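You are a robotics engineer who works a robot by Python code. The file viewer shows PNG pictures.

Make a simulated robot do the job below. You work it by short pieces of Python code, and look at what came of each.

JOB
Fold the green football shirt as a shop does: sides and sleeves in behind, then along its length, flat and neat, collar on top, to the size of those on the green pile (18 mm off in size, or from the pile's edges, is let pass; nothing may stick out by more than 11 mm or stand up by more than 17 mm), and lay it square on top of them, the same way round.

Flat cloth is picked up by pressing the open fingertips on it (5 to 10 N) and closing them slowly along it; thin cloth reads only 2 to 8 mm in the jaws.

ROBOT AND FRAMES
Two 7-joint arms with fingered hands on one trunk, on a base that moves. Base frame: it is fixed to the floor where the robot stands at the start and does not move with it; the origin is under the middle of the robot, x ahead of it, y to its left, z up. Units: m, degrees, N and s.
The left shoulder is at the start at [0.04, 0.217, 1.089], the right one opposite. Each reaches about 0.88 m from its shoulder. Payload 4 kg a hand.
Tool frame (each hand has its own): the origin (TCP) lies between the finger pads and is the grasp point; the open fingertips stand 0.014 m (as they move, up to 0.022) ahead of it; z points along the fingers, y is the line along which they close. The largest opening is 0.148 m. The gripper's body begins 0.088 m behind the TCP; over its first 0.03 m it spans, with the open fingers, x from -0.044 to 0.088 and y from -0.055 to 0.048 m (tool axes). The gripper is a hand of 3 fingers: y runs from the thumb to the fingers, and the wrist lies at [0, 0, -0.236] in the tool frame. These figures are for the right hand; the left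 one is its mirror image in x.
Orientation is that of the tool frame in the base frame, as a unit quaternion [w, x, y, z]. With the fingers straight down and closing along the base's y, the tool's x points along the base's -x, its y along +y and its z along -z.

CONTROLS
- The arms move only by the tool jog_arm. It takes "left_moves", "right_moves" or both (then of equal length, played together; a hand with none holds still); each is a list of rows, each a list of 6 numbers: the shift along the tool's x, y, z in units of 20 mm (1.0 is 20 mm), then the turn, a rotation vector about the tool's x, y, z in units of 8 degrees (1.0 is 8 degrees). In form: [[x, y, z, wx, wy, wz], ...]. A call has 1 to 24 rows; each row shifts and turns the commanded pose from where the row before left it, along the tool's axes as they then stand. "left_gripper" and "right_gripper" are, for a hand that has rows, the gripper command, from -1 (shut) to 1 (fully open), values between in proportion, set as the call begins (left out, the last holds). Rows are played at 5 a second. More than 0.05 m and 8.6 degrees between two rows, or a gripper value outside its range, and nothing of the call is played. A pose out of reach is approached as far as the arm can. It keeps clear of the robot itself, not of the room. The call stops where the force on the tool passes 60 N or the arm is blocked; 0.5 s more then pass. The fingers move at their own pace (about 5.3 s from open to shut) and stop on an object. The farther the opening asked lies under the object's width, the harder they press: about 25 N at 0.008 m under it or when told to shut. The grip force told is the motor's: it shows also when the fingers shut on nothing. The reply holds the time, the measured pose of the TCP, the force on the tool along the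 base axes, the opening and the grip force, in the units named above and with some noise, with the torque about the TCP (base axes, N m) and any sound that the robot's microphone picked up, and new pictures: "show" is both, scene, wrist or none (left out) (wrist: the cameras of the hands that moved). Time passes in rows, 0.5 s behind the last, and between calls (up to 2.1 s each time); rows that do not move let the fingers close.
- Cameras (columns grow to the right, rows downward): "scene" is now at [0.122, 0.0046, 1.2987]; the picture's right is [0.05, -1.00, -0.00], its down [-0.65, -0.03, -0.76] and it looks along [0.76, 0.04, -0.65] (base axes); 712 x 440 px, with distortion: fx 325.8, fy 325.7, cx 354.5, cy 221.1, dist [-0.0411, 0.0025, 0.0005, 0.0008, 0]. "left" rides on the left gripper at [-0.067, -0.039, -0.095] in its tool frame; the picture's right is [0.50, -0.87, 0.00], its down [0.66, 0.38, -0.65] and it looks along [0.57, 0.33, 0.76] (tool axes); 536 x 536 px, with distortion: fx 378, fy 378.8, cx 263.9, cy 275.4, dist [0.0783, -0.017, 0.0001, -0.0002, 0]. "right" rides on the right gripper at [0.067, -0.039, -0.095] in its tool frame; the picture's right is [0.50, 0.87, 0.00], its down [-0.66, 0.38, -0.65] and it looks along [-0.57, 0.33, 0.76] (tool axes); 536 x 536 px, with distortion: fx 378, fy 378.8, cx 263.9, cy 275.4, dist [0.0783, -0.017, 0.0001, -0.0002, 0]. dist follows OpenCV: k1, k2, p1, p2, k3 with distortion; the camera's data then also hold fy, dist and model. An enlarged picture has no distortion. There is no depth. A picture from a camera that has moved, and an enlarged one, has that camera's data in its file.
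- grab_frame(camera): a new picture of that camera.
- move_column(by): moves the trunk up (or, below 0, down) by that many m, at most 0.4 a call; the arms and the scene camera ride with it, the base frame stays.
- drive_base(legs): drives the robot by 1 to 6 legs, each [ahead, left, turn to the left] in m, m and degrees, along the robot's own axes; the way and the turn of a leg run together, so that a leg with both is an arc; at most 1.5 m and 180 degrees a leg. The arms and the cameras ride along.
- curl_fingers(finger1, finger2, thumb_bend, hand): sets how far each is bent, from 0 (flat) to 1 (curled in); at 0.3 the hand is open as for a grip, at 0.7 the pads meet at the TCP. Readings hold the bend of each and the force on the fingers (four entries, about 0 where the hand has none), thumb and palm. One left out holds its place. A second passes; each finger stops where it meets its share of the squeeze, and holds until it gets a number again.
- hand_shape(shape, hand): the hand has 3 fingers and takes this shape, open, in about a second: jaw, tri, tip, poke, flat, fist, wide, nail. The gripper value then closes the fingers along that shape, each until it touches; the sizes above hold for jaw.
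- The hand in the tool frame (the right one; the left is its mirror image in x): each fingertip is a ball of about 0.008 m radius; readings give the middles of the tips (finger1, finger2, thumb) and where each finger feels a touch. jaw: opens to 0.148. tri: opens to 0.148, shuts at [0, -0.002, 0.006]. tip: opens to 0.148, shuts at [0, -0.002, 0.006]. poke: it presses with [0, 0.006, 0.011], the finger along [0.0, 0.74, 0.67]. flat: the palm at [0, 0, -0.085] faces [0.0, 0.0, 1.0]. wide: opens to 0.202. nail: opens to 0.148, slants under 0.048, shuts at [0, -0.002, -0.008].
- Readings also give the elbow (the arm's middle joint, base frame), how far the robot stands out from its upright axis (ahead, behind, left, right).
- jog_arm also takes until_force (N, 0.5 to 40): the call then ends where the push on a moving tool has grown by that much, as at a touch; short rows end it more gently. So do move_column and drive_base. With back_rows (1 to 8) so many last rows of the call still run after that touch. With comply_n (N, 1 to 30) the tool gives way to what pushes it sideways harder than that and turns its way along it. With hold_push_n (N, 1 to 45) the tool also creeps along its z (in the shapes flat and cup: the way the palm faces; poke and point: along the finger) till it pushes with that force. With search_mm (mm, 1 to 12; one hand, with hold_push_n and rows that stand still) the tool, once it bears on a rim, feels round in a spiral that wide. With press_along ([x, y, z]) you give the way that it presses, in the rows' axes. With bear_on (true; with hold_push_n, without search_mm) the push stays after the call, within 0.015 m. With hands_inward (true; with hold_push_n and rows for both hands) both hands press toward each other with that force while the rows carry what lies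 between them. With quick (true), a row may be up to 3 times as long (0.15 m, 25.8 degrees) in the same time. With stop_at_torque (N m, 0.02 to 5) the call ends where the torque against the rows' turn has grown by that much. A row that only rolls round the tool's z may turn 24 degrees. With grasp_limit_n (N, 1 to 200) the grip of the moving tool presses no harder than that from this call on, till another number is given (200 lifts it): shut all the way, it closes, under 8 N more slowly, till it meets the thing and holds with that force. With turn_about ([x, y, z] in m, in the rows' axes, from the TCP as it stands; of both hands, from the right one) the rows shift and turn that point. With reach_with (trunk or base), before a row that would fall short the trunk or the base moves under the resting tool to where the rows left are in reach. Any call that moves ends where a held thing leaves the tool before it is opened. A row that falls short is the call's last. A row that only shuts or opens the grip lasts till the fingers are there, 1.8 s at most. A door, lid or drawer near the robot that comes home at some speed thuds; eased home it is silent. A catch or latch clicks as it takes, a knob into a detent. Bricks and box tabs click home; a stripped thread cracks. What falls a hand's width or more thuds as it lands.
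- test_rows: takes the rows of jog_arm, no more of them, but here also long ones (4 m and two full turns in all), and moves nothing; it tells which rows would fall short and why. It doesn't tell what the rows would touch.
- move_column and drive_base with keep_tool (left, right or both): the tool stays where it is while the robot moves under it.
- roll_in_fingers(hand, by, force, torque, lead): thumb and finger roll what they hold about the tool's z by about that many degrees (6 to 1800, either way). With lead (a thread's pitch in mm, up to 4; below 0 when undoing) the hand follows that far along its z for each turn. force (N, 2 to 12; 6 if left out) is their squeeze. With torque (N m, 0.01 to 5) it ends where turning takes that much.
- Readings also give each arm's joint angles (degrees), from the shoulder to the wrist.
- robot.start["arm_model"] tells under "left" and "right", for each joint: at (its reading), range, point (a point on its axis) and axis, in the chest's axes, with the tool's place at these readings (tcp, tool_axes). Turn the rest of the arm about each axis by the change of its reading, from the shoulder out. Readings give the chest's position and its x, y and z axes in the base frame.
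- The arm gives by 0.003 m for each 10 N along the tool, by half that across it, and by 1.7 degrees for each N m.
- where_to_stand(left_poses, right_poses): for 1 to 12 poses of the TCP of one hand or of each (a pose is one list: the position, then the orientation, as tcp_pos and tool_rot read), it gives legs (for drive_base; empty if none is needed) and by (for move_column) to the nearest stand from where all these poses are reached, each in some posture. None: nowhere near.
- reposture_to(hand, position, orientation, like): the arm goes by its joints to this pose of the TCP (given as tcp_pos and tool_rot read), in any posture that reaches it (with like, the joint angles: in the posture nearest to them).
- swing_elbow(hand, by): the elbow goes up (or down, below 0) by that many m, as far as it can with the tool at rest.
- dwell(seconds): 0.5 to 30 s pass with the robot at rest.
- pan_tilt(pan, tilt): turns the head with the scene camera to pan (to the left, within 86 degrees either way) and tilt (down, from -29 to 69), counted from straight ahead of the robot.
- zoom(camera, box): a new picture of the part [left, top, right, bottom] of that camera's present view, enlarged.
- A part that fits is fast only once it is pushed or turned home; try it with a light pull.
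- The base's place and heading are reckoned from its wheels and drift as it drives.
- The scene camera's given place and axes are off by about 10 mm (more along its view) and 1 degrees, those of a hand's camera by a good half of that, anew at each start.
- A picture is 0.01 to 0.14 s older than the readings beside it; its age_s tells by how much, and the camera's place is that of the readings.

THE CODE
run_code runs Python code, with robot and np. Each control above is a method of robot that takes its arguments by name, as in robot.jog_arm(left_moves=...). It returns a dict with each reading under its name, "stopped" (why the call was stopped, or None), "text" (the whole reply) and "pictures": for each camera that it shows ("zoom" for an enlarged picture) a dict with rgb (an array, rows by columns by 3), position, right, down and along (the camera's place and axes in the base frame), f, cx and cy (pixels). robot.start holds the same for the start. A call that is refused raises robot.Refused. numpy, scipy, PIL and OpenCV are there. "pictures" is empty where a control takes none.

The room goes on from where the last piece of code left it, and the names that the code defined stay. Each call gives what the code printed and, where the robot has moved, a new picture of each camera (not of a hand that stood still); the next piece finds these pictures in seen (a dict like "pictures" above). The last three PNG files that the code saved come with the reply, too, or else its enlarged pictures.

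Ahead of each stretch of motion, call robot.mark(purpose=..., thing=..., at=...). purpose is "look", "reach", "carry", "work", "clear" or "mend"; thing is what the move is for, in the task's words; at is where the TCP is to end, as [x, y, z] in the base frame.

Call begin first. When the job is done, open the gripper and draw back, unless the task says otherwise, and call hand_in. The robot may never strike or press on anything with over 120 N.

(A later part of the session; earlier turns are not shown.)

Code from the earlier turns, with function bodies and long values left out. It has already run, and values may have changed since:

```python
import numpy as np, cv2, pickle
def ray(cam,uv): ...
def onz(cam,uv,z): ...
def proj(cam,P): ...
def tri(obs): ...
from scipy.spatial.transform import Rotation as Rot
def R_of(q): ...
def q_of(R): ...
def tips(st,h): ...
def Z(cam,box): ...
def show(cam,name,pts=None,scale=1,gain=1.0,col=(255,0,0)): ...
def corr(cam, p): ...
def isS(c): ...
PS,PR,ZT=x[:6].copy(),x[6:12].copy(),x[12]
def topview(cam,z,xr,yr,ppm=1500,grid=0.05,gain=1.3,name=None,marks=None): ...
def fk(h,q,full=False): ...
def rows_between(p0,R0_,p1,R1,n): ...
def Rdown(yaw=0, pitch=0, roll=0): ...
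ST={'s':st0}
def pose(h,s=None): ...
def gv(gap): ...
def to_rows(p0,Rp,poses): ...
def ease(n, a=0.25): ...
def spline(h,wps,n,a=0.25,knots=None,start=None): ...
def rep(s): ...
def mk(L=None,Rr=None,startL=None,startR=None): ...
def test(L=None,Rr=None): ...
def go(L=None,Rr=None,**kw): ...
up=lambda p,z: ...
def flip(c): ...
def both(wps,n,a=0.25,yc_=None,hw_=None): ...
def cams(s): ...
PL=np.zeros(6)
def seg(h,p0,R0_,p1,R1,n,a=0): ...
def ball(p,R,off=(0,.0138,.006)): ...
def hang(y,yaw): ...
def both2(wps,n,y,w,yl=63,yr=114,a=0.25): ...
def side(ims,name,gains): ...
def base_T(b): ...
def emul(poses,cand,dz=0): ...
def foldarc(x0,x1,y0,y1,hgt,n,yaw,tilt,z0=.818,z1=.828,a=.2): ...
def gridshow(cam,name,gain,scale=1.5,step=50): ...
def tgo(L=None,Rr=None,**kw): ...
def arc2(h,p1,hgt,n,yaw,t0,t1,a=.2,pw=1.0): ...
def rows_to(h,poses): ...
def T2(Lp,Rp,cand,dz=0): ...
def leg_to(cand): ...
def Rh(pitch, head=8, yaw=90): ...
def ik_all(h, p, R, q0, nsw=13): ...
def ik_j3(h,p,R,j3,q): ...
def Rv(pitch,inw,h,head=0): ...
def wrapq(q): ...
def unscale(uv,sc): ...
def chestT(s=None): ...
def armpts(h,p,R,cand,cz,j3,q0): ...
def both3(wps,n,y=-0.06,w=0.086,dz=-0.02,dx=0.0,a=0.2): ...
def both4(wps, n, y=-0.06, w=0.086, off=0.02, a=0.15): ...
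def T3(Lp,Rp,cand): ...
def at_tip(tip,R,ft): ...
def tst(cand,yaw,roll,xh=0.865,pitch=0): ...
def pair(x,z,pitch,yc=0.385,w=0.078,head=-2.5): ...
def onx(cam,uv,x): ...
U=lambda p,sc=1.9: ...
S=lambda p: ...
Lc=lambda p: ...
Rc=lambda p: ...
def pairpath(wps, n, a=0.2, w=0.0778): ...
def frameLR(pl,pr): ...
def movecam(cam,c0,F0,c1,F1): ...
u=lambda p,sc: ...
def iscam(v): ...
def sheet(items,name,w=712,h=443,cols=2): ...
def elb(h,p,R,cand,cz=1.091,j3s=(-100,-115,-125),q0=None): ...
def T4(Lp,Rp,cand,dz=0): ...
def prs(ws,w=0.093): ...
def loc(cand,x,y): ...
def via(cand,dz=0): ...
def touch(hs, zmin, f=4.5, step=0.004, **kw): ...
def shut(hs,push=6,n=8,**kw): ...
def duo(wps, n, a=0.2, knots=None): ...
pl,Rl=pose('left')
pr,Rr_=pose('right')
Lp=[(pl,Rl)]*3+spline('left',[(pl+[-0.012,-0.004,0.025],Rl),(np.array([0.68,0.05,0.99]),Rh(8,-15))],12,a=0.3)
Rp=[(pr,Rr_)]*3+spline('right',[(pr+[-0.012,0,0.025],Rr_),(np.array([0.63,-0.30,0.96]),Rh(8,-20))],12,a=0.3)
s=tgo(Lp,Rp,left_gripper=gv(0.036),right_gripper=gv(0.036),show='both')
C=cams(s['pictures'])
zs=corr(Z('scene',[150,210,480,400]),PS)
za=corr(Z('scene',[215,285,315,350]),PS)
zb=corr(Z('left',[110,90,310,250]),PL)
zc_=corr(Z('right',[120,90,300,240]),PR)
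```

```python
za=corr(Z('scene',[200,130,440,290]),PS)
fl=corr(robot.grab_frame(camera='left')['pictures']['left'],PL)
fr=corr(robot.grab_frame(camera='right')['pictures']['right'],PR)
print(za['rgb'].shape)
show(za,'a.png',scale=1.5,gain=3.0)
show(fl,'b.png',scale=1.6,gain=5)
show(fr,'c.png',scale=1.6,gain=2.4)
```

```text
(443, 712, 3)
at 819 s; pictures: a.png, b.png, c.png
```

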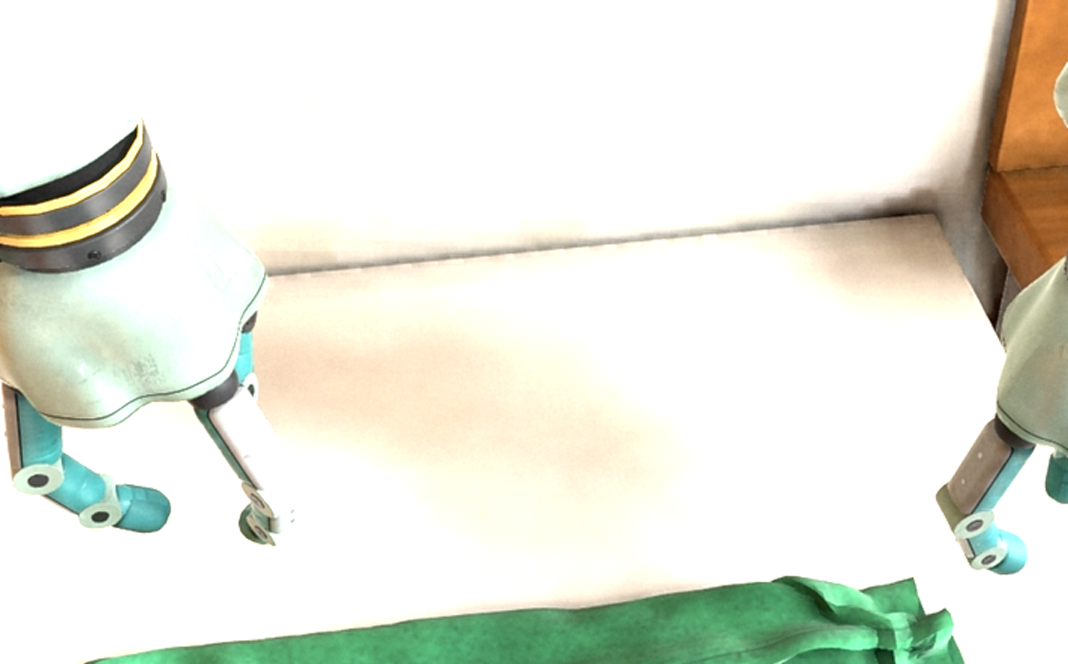

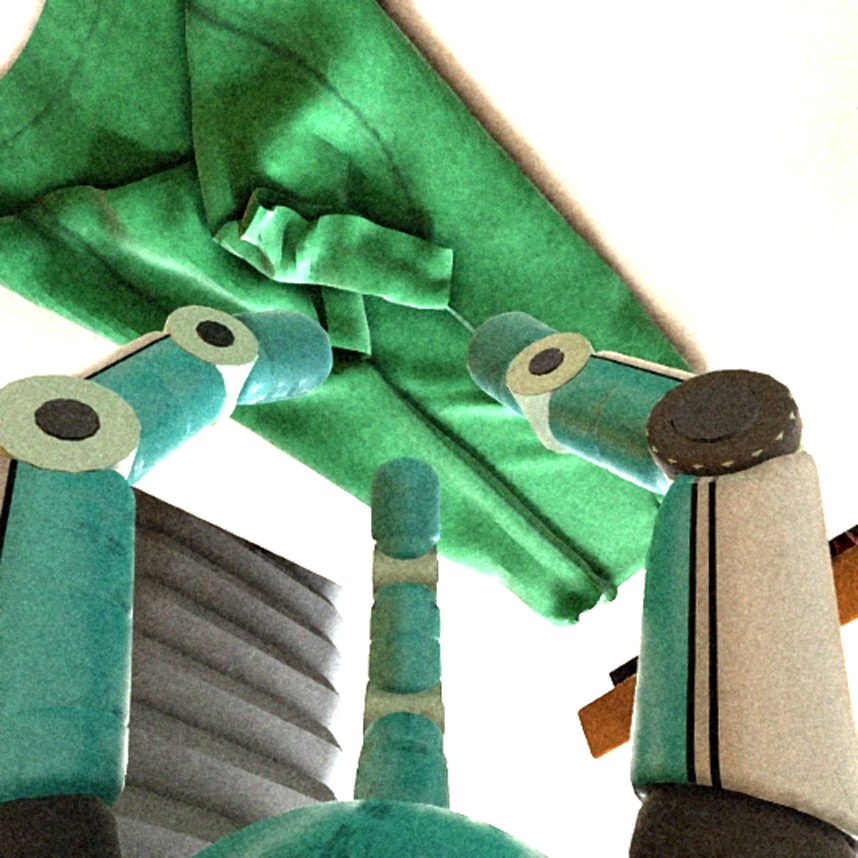

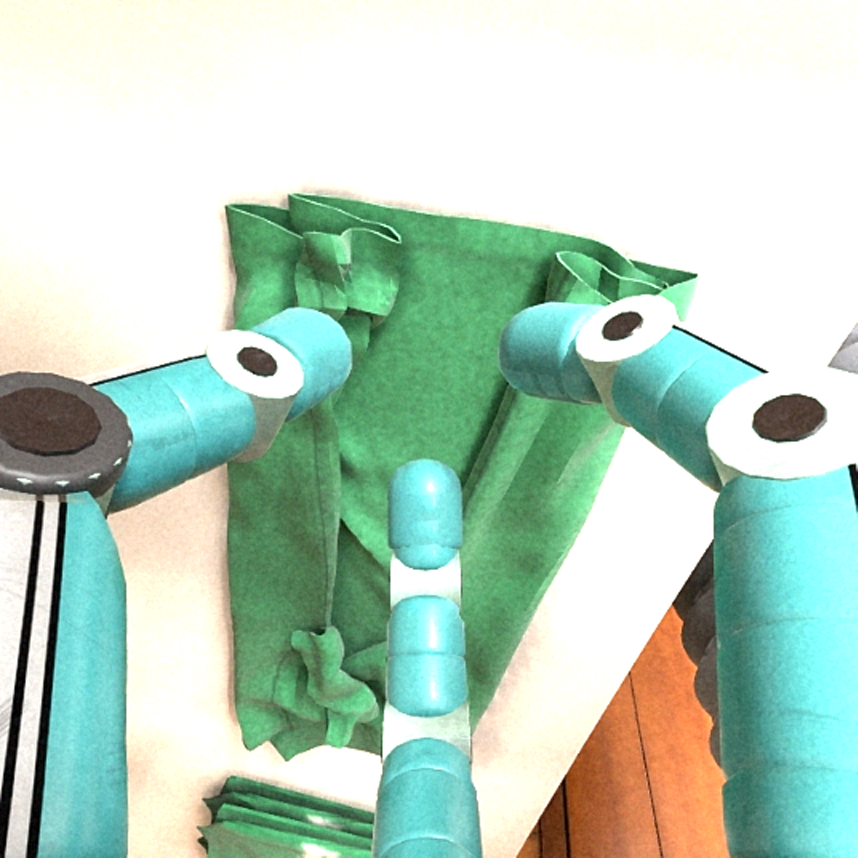

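```python
fs=corr(robot.grab_frame(camera='scene')['pictures']['scene'],PS)
c=np.array([[0.65,0.06,0.82]])
print(proj(fs,c),proj(fl,c),proj(fr,c))
def Zc(name,cam,P,hw,hh=None):
    uv=proj(cam,np.array(P))[0];hh=hh or hw
    H,W=cam['rgb'].shape[:2]
    x0=int(np.clip(uv[0]-hw,0,W-2*hw));y0=int(np.clip(uv[1]-hh,0,H-2*hh))
    return corr(Z(name,[x0,y0,x0+2*hw,y0+2*hh]),{'scene':PS,'left':PL,'right':PR}[name])
za=Zc('scene',fs,c,72,45);zb=Zc('left',fl,c,90);zc_=Zc('right',fr,c,60)
show(za,'a.png',scale=1.5,gain=2.8);show(zb,'b.png',scale=1.6,gain=4.5);show(zc_,'c.png',scale=1.6,gain=2.4)
```

```text
[[254.2882 317.1842]] [[192.5448 142.3364]] [[211.5969 436.1507]]
at 819 s; pictures: a.png, b.png, c.png
```

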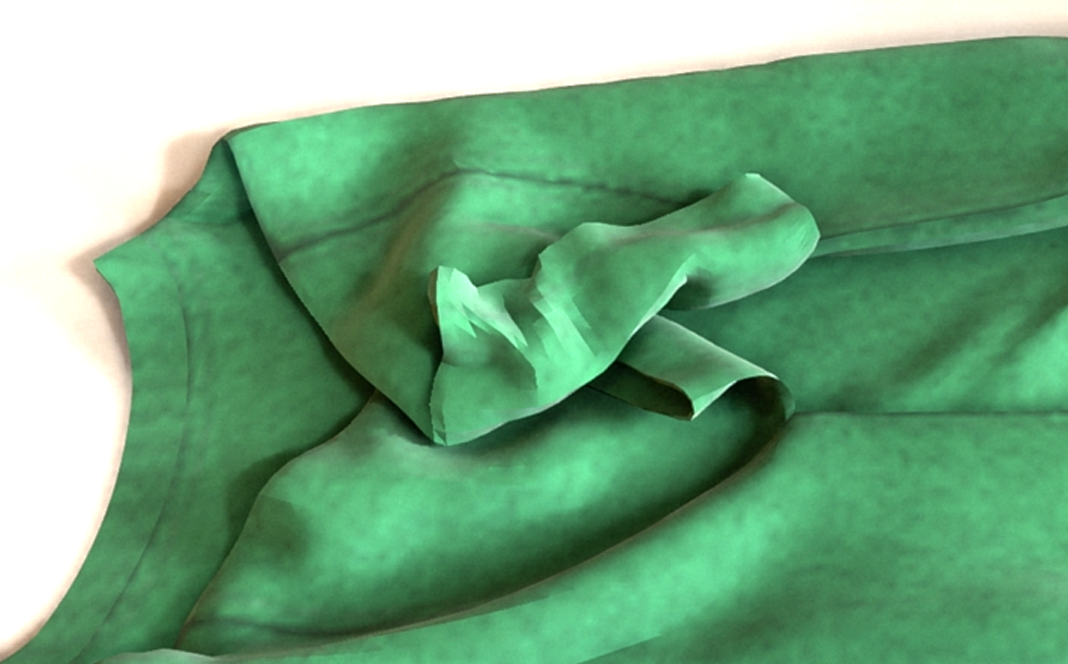

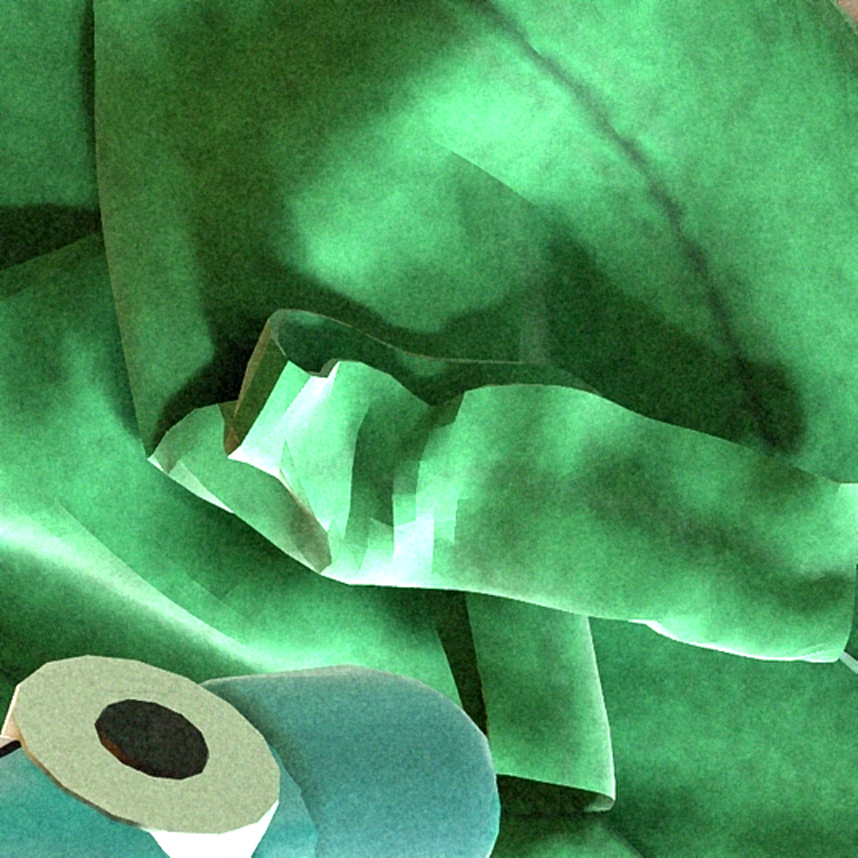

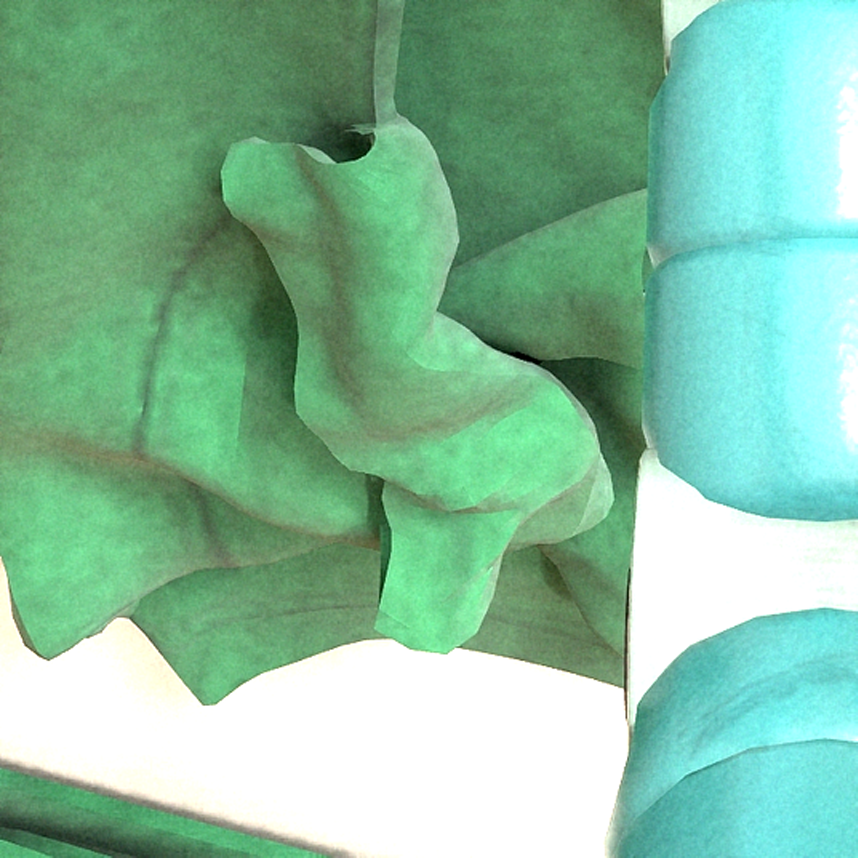

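```python
def T(*obs):
    o=[]
    for k,p in obs: o.append(({'a':za,'b':zb,'c':zc_}[k],u(p,{'a':1.5,'b':1.6,'c':1.6}[k])))
    P,r=tri(o);print(obs,P.round(4),[x.tolist() for x in r]);return P
T(('a',(440,443)),('b',(150,458)))
T(('a',(440,443)),('b',(150,458)),('c',(610,505)))
T(('a',(440,268)),('b',(278,312)))
T(('a',(440,268)),('b',(230,455)))
T(('a',(752,175)),('b',(856,485)),('c',(240,140)))
T(('a',(692,418)),('b',(495,772)))
T(('a',(775,380)),('b',(612,800)))
T(('a',(583,224)),('b',(520,385)))
T(('a',(690,257)),('b',(640,620)))
T(('a',(375,392)),('b',(103,232)))
T(('a',(228,135)),('c',(50,657)))
T(('a',(95,262)),('c',(208,703)))
topview(fl,0.82,(0.52,0.78),(-0.08,0.22),ppm=3000,grid=0.02,gain=4.5,name='a.png')
topview(za,0.82,(0.52,0.78),(-0.08,0.22),ppm=3000,grid=0.02,gain=2.8,name='b.png')
```

```text
(('a', (440, 443)), ('b', (150, 458))) [0.6197 0.0851 0.8192] [[-3.0, 1.3], [5.1, 1.5]]
(('a', (440, 443)), ('b', (150, 458)), ('c', (610, 505))) [0.6194 0.0848 0.8148] [[0.4, 7.7], [8.1, -3.0], [-4.6, 8.2]]
(('a', (440, 268)), ('b', (278, 312))) [0.6557 0.0847 0.8441] [[-6.1, 2.7], [12.2, 4.1]]
(('a', (440, 268)), ('b', (230, 455))) [0.6434 0.0799 0.8617] [[-8.5, 3.6], [17.0, 5.4]]
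(('a', (752, 175)), ('b', (856, 485)), ('c', (240, 140))) [0.6886 0.0043 0.8147] [[3.7, 13.2], [13.4, -8.1], [-7.8, 16.5]]
(('a', (692, 418)), ('b', (495, 772))) [0.6148 0.0185 0.8245] [[-0.9, 0.6], [1.5, 0.3]]
(('a', (775, 380)), ('b', (612, 800))) [ 0.6231 -0.0012  0.8225] [[-4.0, 3.0], [6.9, 1.7]]
(('a', (583, 224)), ('b', (520, 385))) [0.6685 0.0525 0.8355] [[-11.7, 6.7], [23.2, 7.3]]
(('a', (690, 257)), ('b', (640, 620))) [0.6538 0.0205 0.8371] [[-5.9, 4.1], [11.4, 3.0]]
(('a', (375, 392)), ('b', (103, 232))) [0.6399 0.106  0.8145] [[-4.1, 1.5], [7.5, 2.7]]
(('a', (228, 135)), ('c', (50, 657))) [0.7158 0.1511 0.8287] [[2.0, 8.2], [-11.3, 7.0]]
(('a', (95, 262)), ('c', (208, 703))) [0.6884 0.1861 0.8151] [[1.8, 6.8], [-8.3, 5.3]]
at 819 s; pictures: a.png, b.png
```

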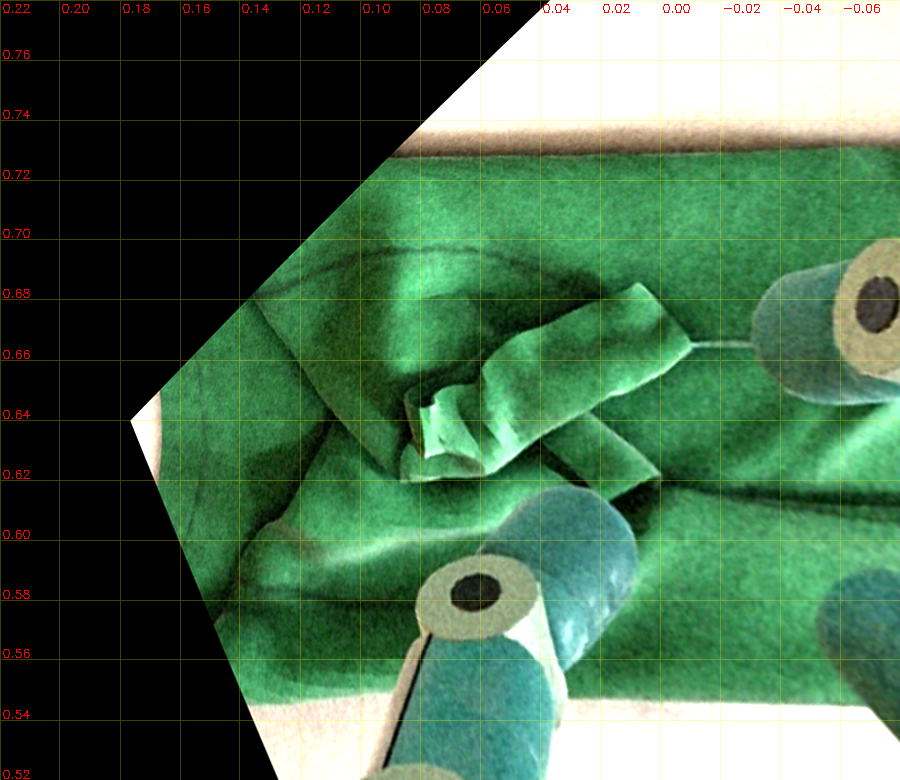

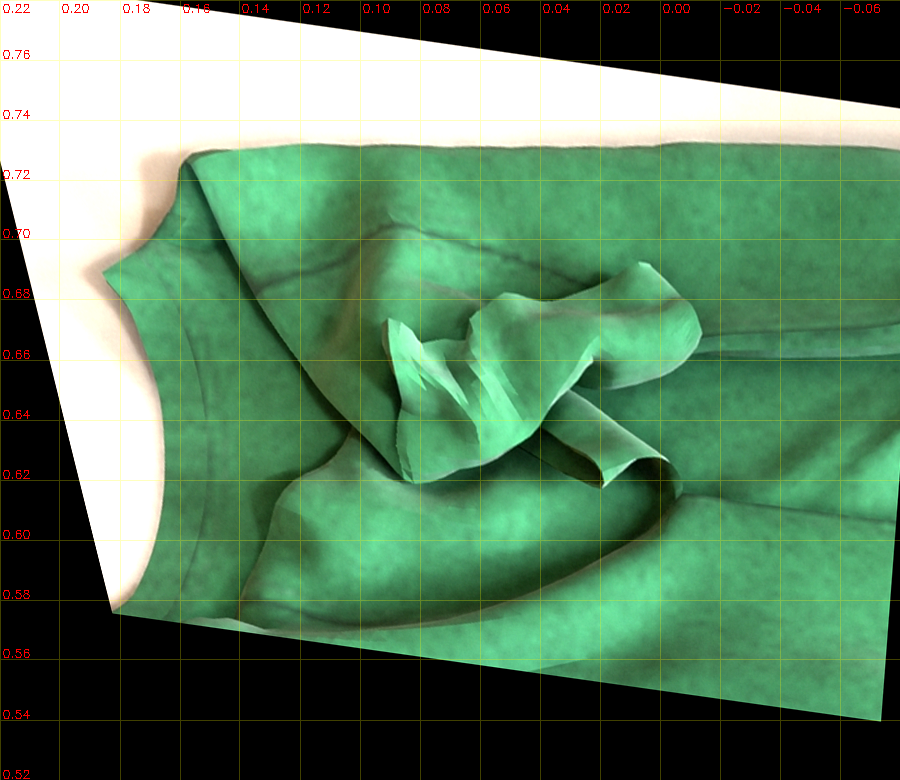

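```python
def warpg(cam,z,xr,yr,ppm,off=(0,0)):
    H=int((xr[1]-xr[0])*ppm);W=int((yr[1]-yr[0])*ppm)
    X=xr[1]-(np.arange(H)+.5)/ppm+off[0];Y=yr[1]-(np.arange(W)+.5)/ppm+off[1]
    XX,YY=np.meshgrid(X,Y,indexing='ij');P=np.stack([XX,YY,np.full_like(XX,z)],-1).reshape(-1,3)
    uv=proj(cam,P).reshape(H,W,2).astype(np.float32)
    g=cam['_g']
    ok=(uv[...,0]>1)&(uv[...,1]>1)&(uv[...,0]<g.shape[1]-2)&(uv[...,1]<g.shape[0]-2)
    return cv2.remap(g,uv[...,0],uv[...,1],cv2.INTER_LINEAR),ok
def prep(cam,sig=1.5):
    cam['_g']=np.log(cv2.GaussianBlur(cam['rgb'][...,1].astype(np.float32),(0,0),sig)+3);return cam
def sweep(c1,c2,xr,yr,zs,ppm=2000,off=(0,0),win=0.006,hp=0.003):
    S=[]
    for z in zs:
        a,oa=warpg(c1,z,xr,yr,ppm);b,ob=warpg(c2,z,xr,yr,ppm,off)
        a=a-cv2.GaussianBlur(a,(0,0),hp*ppm);b=b-cv2.GaussianBlur(b,(0,0),hp*ppm)
        a=np.clip(a,-.06,.06);b=np.clip(b,-.06,.06)
        G=lambda v:cv2.GaussianBlur(v,(0,0),win*ppm)
        s=G(a*b)/np.sqrt(G(a*a)*G(b*b)+1e-12);s[~(oa&ob)]=-1;S.append(s)
    S=np.array(S);return np.array(zs)[S.argmax(0)],S.max(0)
prep(za);prep(zb,2.5)
xr=(0.60,0.73);yr=(0.0,0.12);zs=np.arange(0.80,0.856,0.002)
best=[]
for d in np.arange(-0.006,0.0061,0.001):
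    Hh,Sc=sweep(za,zb,xr,yr,zs,ppm=1500,off=(-0.7*d,0.7*d))
    best.append((round(float(Sc[Sc>-1].mean()),3),round(d,4)))
print(best)
d=max(best)[1]
Hh,Sc=sweep(za,zb,xr,yr,zs,ppm=2000,off=(-0.7*d,0.7*d))
np.set_printoptions(linewidth=200)
print('y',np.round(yr[1]-np.arange(10,Hh.shape[1],20)/2000,3))
for i in range(10,Hh.shape[0],20): print('%.3f'%(xr[1]-i/2000),' '.join('%3d(%.1f)'%((Hh[i,j]-0.802)*1000,Sc[i,j]) for j in range(10,Hh.shape[1],20)))
```

```text
[(0.335, np.float64(-0.006)), (0.333, np.float64(-0.005)), (0.332, np.float64(-0.004)), (0.337, np.float64(-0.003)), (0.348, np.float64(-0.002)), (0.362, np.float64(-0.001)), (0.387, np.float64(0.0)), (0.405, np.float64(0.001)), (0.419, np.float64(0.002)), (0.427, np.float64(0.003)), (0.419, np.float64(0.004)), (0.4, np.float64(0.005)), (0.381, np.float64(0.006))]
y [0.115 0.105 0.095 0.085 0.075 0.065 0.055 0.045 0.035 0.025 0.015 0.005]
0.725  -2(-1.0)  -2(-1.0)  -2(-1.0)  -2(-1.0)  -2(-1.0)  -2(-1.0)  38(0.4)  12(0.4)  -2(-1.0)  -2(-1.0)  -2(-1.0)  -2(-1.0)
0.715  -2(-1.0)  -2(-1.0)  -2(-1.0)  -2(-1.0)  52(0.2)  52(0.3)  40(0.3)  16(0.3)   2(0.4)  -2(-1.0)  -2(-1.0)  -2(-1.0)
0.705  -2(-1.0)  -2(-1.0)  -2(-1.0)  48(-0.2)  20(0.4)  18(0.4)  16(0.5)  16(0.3)  14(0.5)  12(0.5)  -2(-1.0)  -2(-1.0)
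0.695  -2(-1.0)  -2(-1.0)  52(-0.1)  20(0.6)  20(0.6)  16(0.5)  16(0.4)   4(0.3)  16(0.5)  14(0.6)  20(0.2)  -2(-1.0)
0.685  -2(-1.0)  52(-0.0)  14(0.3)  28(0.5)  26(0.5)  16(0.3)   6(0.4)   6(0.6)   6(0.3)  20(0.3)  38(0.2)  26(0.3)
0.675  52(0.2)  30(0.2)  30(0.5)  30(0.7)  26(0.4)   6(0.3)   6(0.4)   6(0.4)  24(0.3)  22(0.3)  38(0.5)  26(0.5)
0.665   6(0.4)  26(0.4)  24(0.5)  20(0.5)  10(0.3)  32(0.4)  32(0.7)  32(0.4)   2(0.4)  40(0.4)  28(0.5)  -2(0.6)
0.655   8(0.7)  24(0.4)  24(0.6)  36(0.3)  32(0.4)  32(0.7)  32(0.8)  32(0.8)  32(0.4)  30(0.4)  18(0.4)  18(0.7)
0.645   8(0.6)  14(0.4)  24(0.6)  26(0.3)  38(0.3)  34(0.7)  34(0.8)  24(0.6)  24(0.4)  18(0.3)  18(0.6)  18(0.5)
0.635  -2(0.2)  20(0.3)  16(0.4)  26(0.5)  30(0.3)  32(0.4)  32(0.5)  20(0.6)  22(0.6)  22(0.5)  20(0.5)  22(0.5)
0.625  -2(-1.0)  30(0.1)  14(0.5)  14(0.4)  16(0.4)  20(0.3)  20(0.5)  34(0.5)  14(0.3)  38(0.4)  24(0.6)  24(0.6)
0.615  -2(-1.0)  -2(-0.0)  14(0.4)  14(0.4)  16(0.4)  18(0.6)  36(0.5)  34(0.5)  12(0.4)  16(0.3)  24(0.3)  24(0.4)
0.605  -2(-1.0)  -2(-1.0)   8(0.3)  48(0.3)  46(0.3)  36(0.7)  36(0.5)   8(0.6)  -2(0.4)  34(0.3)  24(0.3)  12(0.4)
at 819 s; pictures: none, as the robot has not moved
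```

```python
s=ST['s'];print(s['left_fingertips'],s['left_finger_gap'])
P0=np.array([0.644,0.070,0.840]);R0=Rh(-4,10)
L=spline('left',[(np.array([0.655,0.066,0.90]),R0),(up(P0,0.862),R0)],8)
test(L)
def Rhr(pitch,head,roll):  # roll>0: fingers lean to +y (wrist to -y)
    return Rot.from_euler('x',roll,degrees=True).as_matrix()@Rh(pitch,head)
L2=L+spline('left',[(P0,R0)],2,start=L[-1])
L2+=spline('left',[(np.array([0.66,0.075,0.875]),Rhr(-8,10,-5)),(np.array([0.72,0.09,0.885]),Rhr(-10,10,-20))],6,start=L2[-1])
L2+=spline('left',[(np.array([0.66,0.07,0.885]),Rh(10,15)),(np.array([0.605,0.055,0.845]),Rh(28,20))],8,start=L2[-1])
test(L2)
```

```text
[[-0.0234, 0.0127, 0.0059], [0.0229, 0.0133, 0.0061], [0.0006, -0.0252, 0.0054]] 0.0354
every row is in reach
left fingertips at the last pose, as now bent (base frame): [[0.627, 0.091, 0.857], [0.635, 0.045, 0.857], [0.669, 0.075, 0.854]]
!! big step left_moves 0.024622560383270313 8.906120025526725
every row is in reach
left fingertips at the last pose, as now bent (base frame): [[0.589, 0.074, 0.834], [0.605, 0.031, 0.834], [0.63, 0.064, 0.852]]
at 819 s; pictures: scene
```

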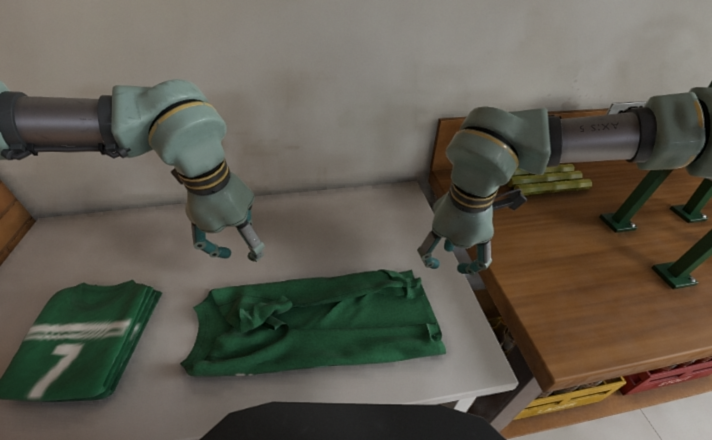

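```python
robot.mark(purpose='reach',thing='turned-back end of the far sleeve',at=P0.tolist())
L=spline('left',[(np.array([0.652,0.067,0.91]),R0),(up(P0,0.868),R0)],8)
s=tgo(L,left_gripper=gv(0.044),show='both')
C=cams(s['pictures']);print(tips(s,'left').round(3))
show(C['left'],'b.png',scale=1.6,gain=5,pts=[up(t,0.834) for t in tips(s,'left')])
za=Zc('scene',C['scene'],c,72,45);show(za,'a.png',scale=1.5,gain=2.8,pts=[up(t,0.834) for t in tips(s,'left')])
```

```text
t 820.7 stopped None base [0.1758, -0.0689, -9.0] chest z 1.1751
left [0.6444, 0.0704, 0.8686] z [-0.07 -0.01 -1.  ] y [-0.98 -0.18  0.07] F [0.8, -1.1, 1.1] gap 0.0427 gf 0.0 ff [0.0, 0.1, 0.0, 0.0, 0.1, 0.0] q [98.0, 43.2, -114.9, 112.6, -112.0, 83.0, 62.5] elb [0.569, 0.321, 1.203]
right [0.6296, -0.3, 0.96] z [ 0.13 -0.05 -0.99] y [-0.93  0.34 -0.14] F [1.4, 0.8, 1.2] gap 0.0359 gf 0.0 ff [0.0, 0.0, 0.0, 0.0, 0.0, 0.0] q [109.1, 34.7, -112.3, 113.7, -114.0, 87.1, 62.5] elb [0.454, -0.519, 1.269]
[[0.624 0.093 0.864]
 [0.634 0.043 0.864]
 [0.673 0.075 0.861]]
at 821 s; pictures: scene, left, b.png, a.png
```

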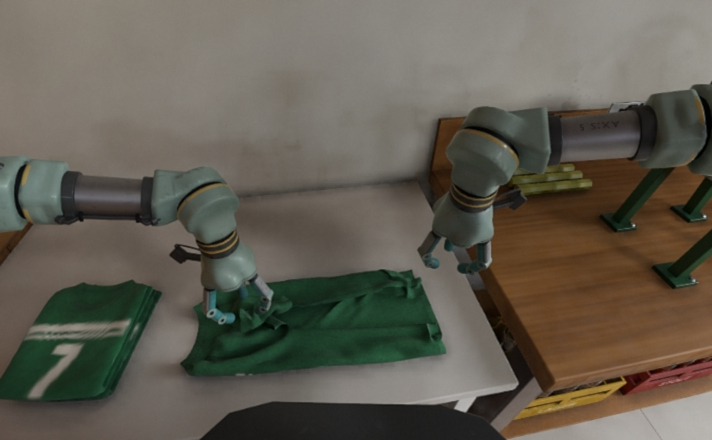

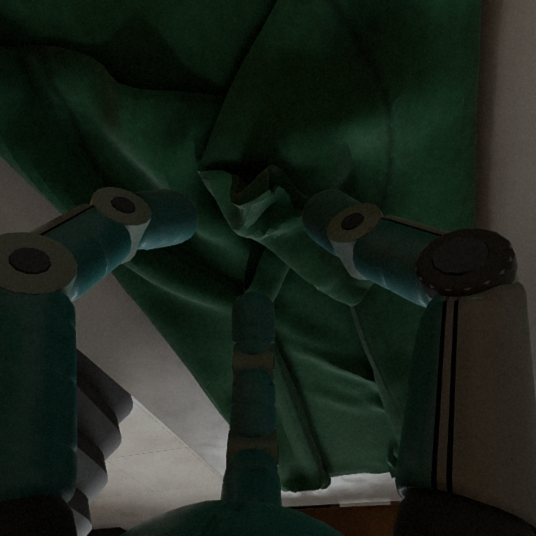

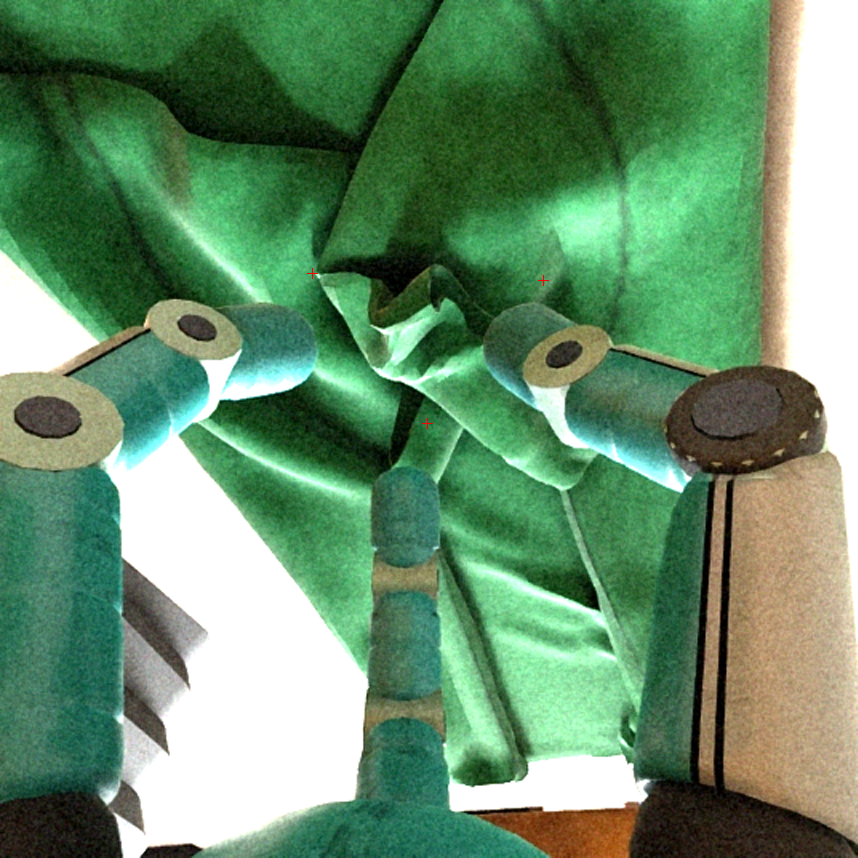

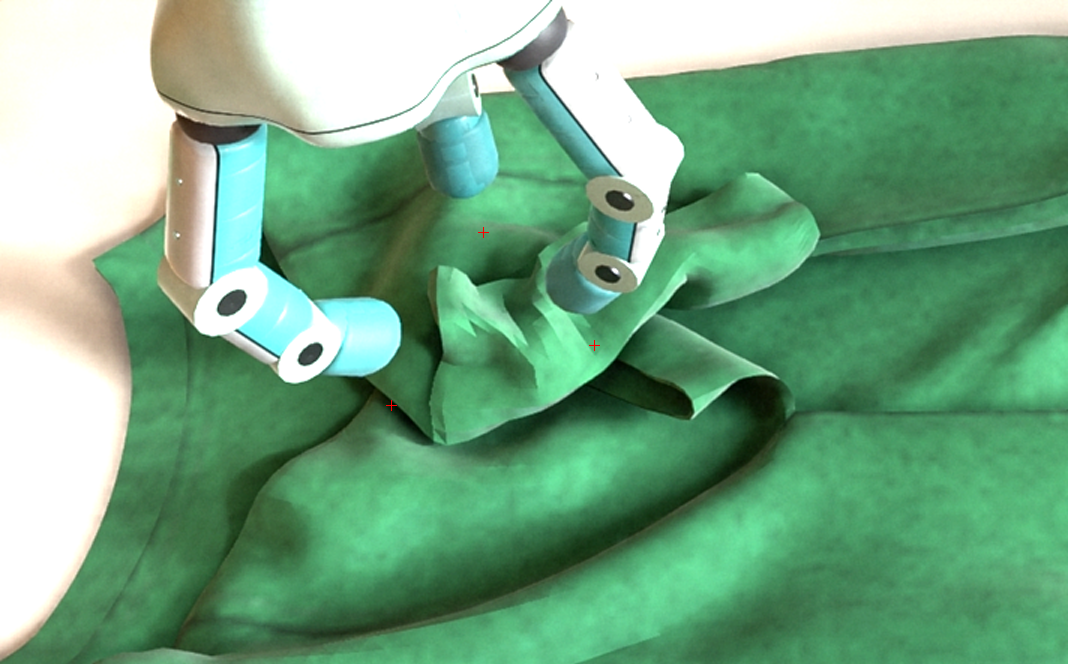

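```python
P0=np.array([0.642,0.070,0.840])
s=tgo(spline('left',[(P0,R0)],3))
s=rep(robot.jog_arm(left_moves=[[0,0,0,0,0,0]]*8,left_gripper=-1))
robot.mark(purpose='work',thing='far sleeve: lift it to lay it flat',at=[0.675,0.075,0.885])
s=tgo(spline('left',[(np.array([0.65,0.072,0.865]),Rhr(-5,10,-3)),(np.array([0.68,0.078,0.885]),Rhr(-7,10,-10))],6),show='both')
C=cams(s['pictures'])
show(C['left'],'b.png',scale=1.6,gain=5)
za=Zc('scene',C['scene'],c,72,45);show(za,'a.png',scale=1.5,gain=2.8)
```

```text
t 821.8 stopped None base [0.1758, -0.0689, -9.0] chest z 1.1751
left [0.6421, 0.0702, 0.8394] z [-0.07 -0.01 -1.  ] y [-0.98 -0.17  0.07] F [0.5, -1.2, 1.4] gap 0.0427 gf 0.0 ff [0.0, 0.1, 0.0, 0.0, 0.1, 0.0] q [94.4, 42.7, -115.5, 111.6, -114.5, 80.4, 63.7] elb [0.572, 0.318, 1.185]
right [0.6296, -0.2999, 0.96] z [ 0.13 -0.05 -0.99] y [-0.93  0.34 -0.14] F [1.4, 0.7, 1.4] gap 0.0359 gf 0.1 ff [0.0, 0.0, 0.0, 0.0, 0.0, 0.0] q [109.1, 34.7, -112.3, 113.7, -114.0, 87.1, 62.5] elb [0.454, -0.519, 1.269]
t 825.5 stopped None base [0.1758, -0.0689, -9.0] chest z 1.1751
left [0.6419, 0.0702, 0.8393] z [-0.07 -0.01 -1.  ] y [-0.98 -0.17  0.07] F [0.5, -1.3, 1.5] gap 0.0 gf 24.7 ff [0.0, 0.0, 0.0, 0.0, 0.1, 0.1] q [94.4, 42.7, -115.5, 111.6, -114.6, 80.4, 63.7] elb [0.572, 0.318, 1.185]
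right [0.6296, -0.3, 0.9599] z [ 0.13 -0.05 -0.99] y [-0.93  0.34 -0.14] F [1.5, 0.6, 1.3] gap 0.0359 gf 0.1 ff [0.0, 0.0, 0.1, 0.0, 0.0, 0.1] q [109.1, 34.7, -112.3, 113.7, -114.0, 87.1, 62.5] elb [0.454, -0.519, 1.269]
t 827.1 stopped None base [0.1758, -0.0689, -9.0] chest z 1.1751
left [0.6799, 0.0784, 0.8853] z [-0.12 -0.19 -0.97] y [-0.98 -0.15  0.15] F [0.6, -1.9, 0.2] gap 0.0 gf 25.0 ff [0.0, 0.0, 0.0, 0.0, 0.1, 0.0] q [95.9, 48.3, -109.6, 102.6, -100.5, 80.3, 45.6] elb [0.553, 0.348, 1.193]
right [0.6297, -0.2998, 0.9599] z [ 0.13 -0.05 -0.99] y [-0.93  0.34 -0.14] F [1.6, 0.5, 1.1] gap 0.0359 gf 0.1 ff [0.0, 0.0, 0.0, 0.1, 0.1, 0.1] q [109.1, 34.7, -112.3, 113.7, -114.0, 87.1, 62.5] elb [0.454, -0.52, 1.269]
at 827 s; pictures: scene, left, b.png, a.png
```

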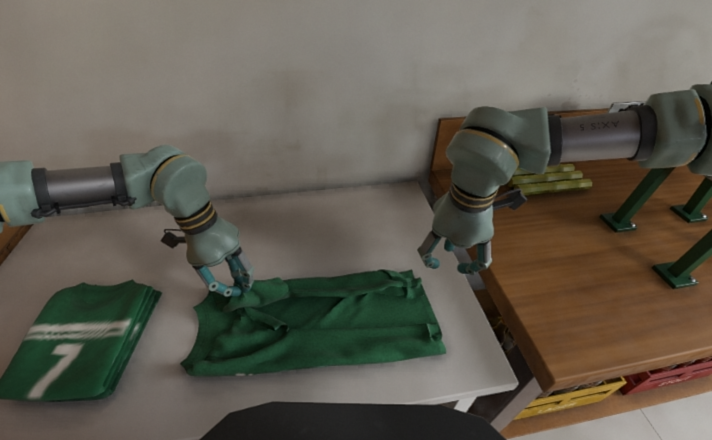

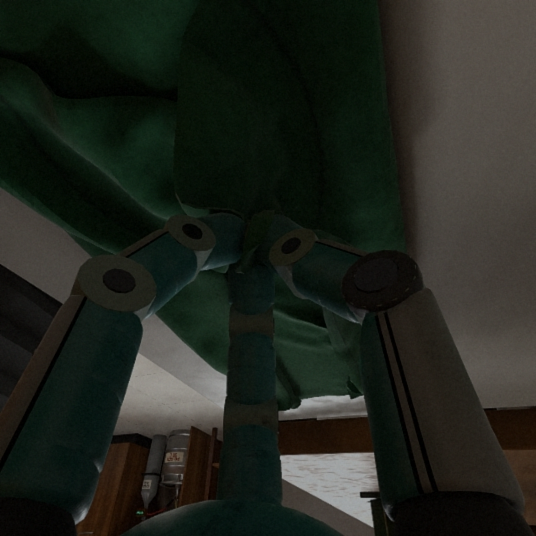

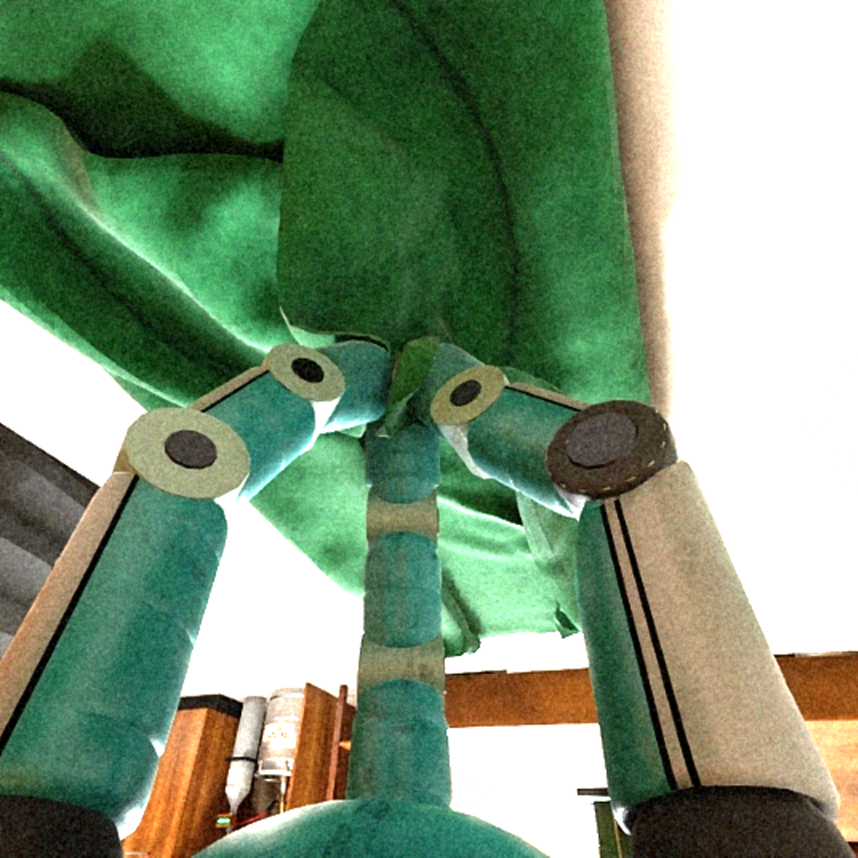

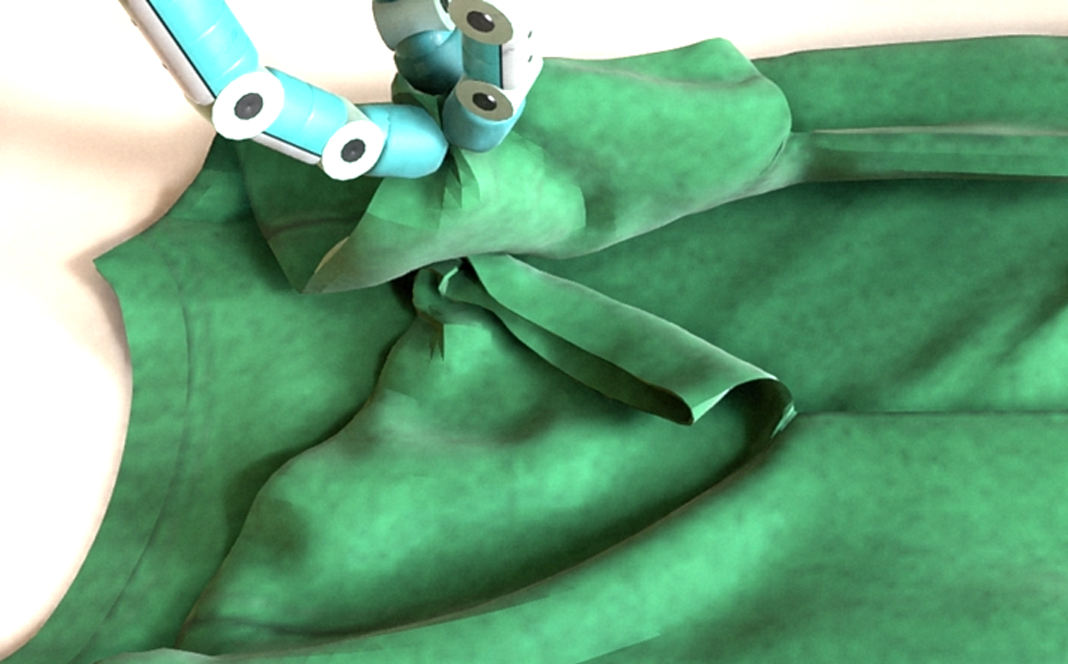

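```python
PLh=np.array([0.738,0.092,0.902]);RLh=Rhr(-10,10,-22)
Rs=Rhr(20,-35,8)
print(Rs.round(2))
ft=np.array(ST['s']['right_fingertips']);print(ft)
def tcp_for(fmid,R,ft=ft): return np.array(fmid)-R@((ft[0]+ft[1])/2)
A=tcp_for([0.634,0.072,0.824],Rs);B=tcp_for([0.690,0.034,0.822],Rs)
print(A,B,(A+ft@Rs.T).round(3),(B+ft@Rs.T).round(3))
L=spline('left',[(PLh,RLh)],12,a=0.3)
Rr=spline('right',[(np.array([0.61,-0.08,0.93]),Rhr(16,-30,4)),(A+[-0.008,-0.005,0.04],Rs)],12)
test(L,Rr)
R2=Rr+spline('right',[(A,Rs)],3,start=Rr[-1]);R2+=spline('right',[(B,Rs)],6,start=R2[-1])
test(L+[L[-1]]*9,R2)
for k in (0.0,0.085,0.16,0.236): print(k,np.linalg.norm((PLh-k*RLh[:,2])-(A-k*Rs[:,2])).round(3),np.linalg.norm((PLh-k*RLh[:,2])-(B-k*Rs[:,2])).round(3))
```

```text
[[-0.57 -0.77  0.28]
 [-0.81  0.58 -0.06]
 [-0.11 -0.26 -0.96]]
[[ 0.0235  0.0129  0.0064]
 [-0.0214  0.0135  0.0057]
 [ 0.     -0.0256  0.0056]]
[0.6431 0.0656 0.8334] [0.6991 0.0276 0.8314] [[0.621 0.054 0.821]
 [0.647 0.09  0.827]
 [0.664 0.05  0.835]] [[0.677 0.016 0.819]
 [0.703 0.052 0.825]
 [0.72  0.012 0.833]]
every row is in reach
left fingertips at the last pose, as now bent (base frame): [[0.73, 0.095, 0.893], [0.733, 0.082, 0.899], [0.745, 0.09, 0.894]]
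right fingertips at the last pose, as now bent (base frame): [[0.613, 0.049, 0.861], [0.638, 0.086, 0.866], [0.656, 0.045, 0.874]]
every row is in reach
left fingertips at the last pose, as now bent (base frame): [[0.73, 0.095, 0.893], [0.733, 0.082, 0.899], [0.745, 0.09, 0.894]]
right fingertips at the last pose, as now bent (base frame): [[0.677, 0.016, 0.819], [0.702, 0.053, 0.824], [0.72, 0.012, 0.832]]
0.0 0.12 0.103
0.085 0.158 0.138
0.16 0.195 0.173
0.236 0.234 0.212
at 827 s; pictures: scene
```

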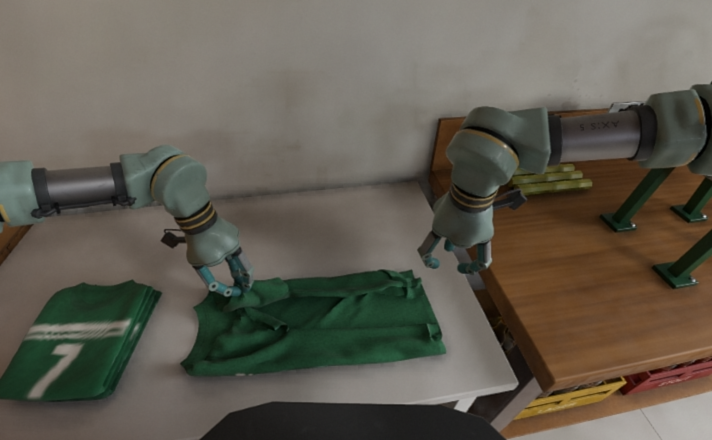

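```python
PLh=np.array([0.748,0.090,0.895]);RLh=Rhr(-14,10,-24)
Rs=Rhr(22,-32,4)
A=tcp_for([0.634,0.072,0.823],Rs)
L=spline('left',[(PLh,RLh)],12,a=0.3)
Rr=spline('right',[(np.array([0.61,-0.08,0.93]),Rhr(16,-28,2)),(A+[-0.008,-0.003,0.04],Rs)],12)
robot.mark(purpose='reach',thing='curled cuff of the near sleeve (left hand holds the far sleeve aside)',at=A.tolist())
s=tgo(L,Rr,show='both')
C=cams(s['pictures'])
mk_=[*(A+ft@Rs.T)]
show(C['right'],'c.png',scale=1.6,gain=2.6,pts=mk_)
za=Zc('scene',C['scene'],c,72,45);show(za,'a.png',scale=1.5,gain=2.8,pts=mk_)
show(C['left'],'b.png',scale=1.6,gain=5,pts=mk_)
```

```text
t 831.0 stopped None base [0.1758, -0.0689, -9.0] chest z 1.1764
left [0.7479, 0.0897, 0.8947] z [-0.24 -0.44 -0.87] y [-0.96 -0.05  0.29] F [1.7, -2.1, 0.0] gap 0.0 gf 25.1 ff [0.0, 0.1, 0.1, 0.0, 0.0, 0.0] q [89.2, 45.1, -103.4, 73.5, -81.7, 88.1, 10.1] elb [0.565, 0.33, 1.167]
right [0.6344, 0.0636, 0.8727] z [ 0.32 -0.14 -0.94] y [-0.79  0.51 -0.34] F [2.3, -0.1, 2.1] gap 0.0359 gf 0.0 ff [0.1, 0.0, 0.1, 0.1, 0.1, 0.0] q [92.1, -23.3, -108.0, 78.7, -132.7, 97.4, 98.8] elb [0.532, -0.172, 1.18]
at 831 s; pictures: scene, right, left, c.png, a.png, b.png
```

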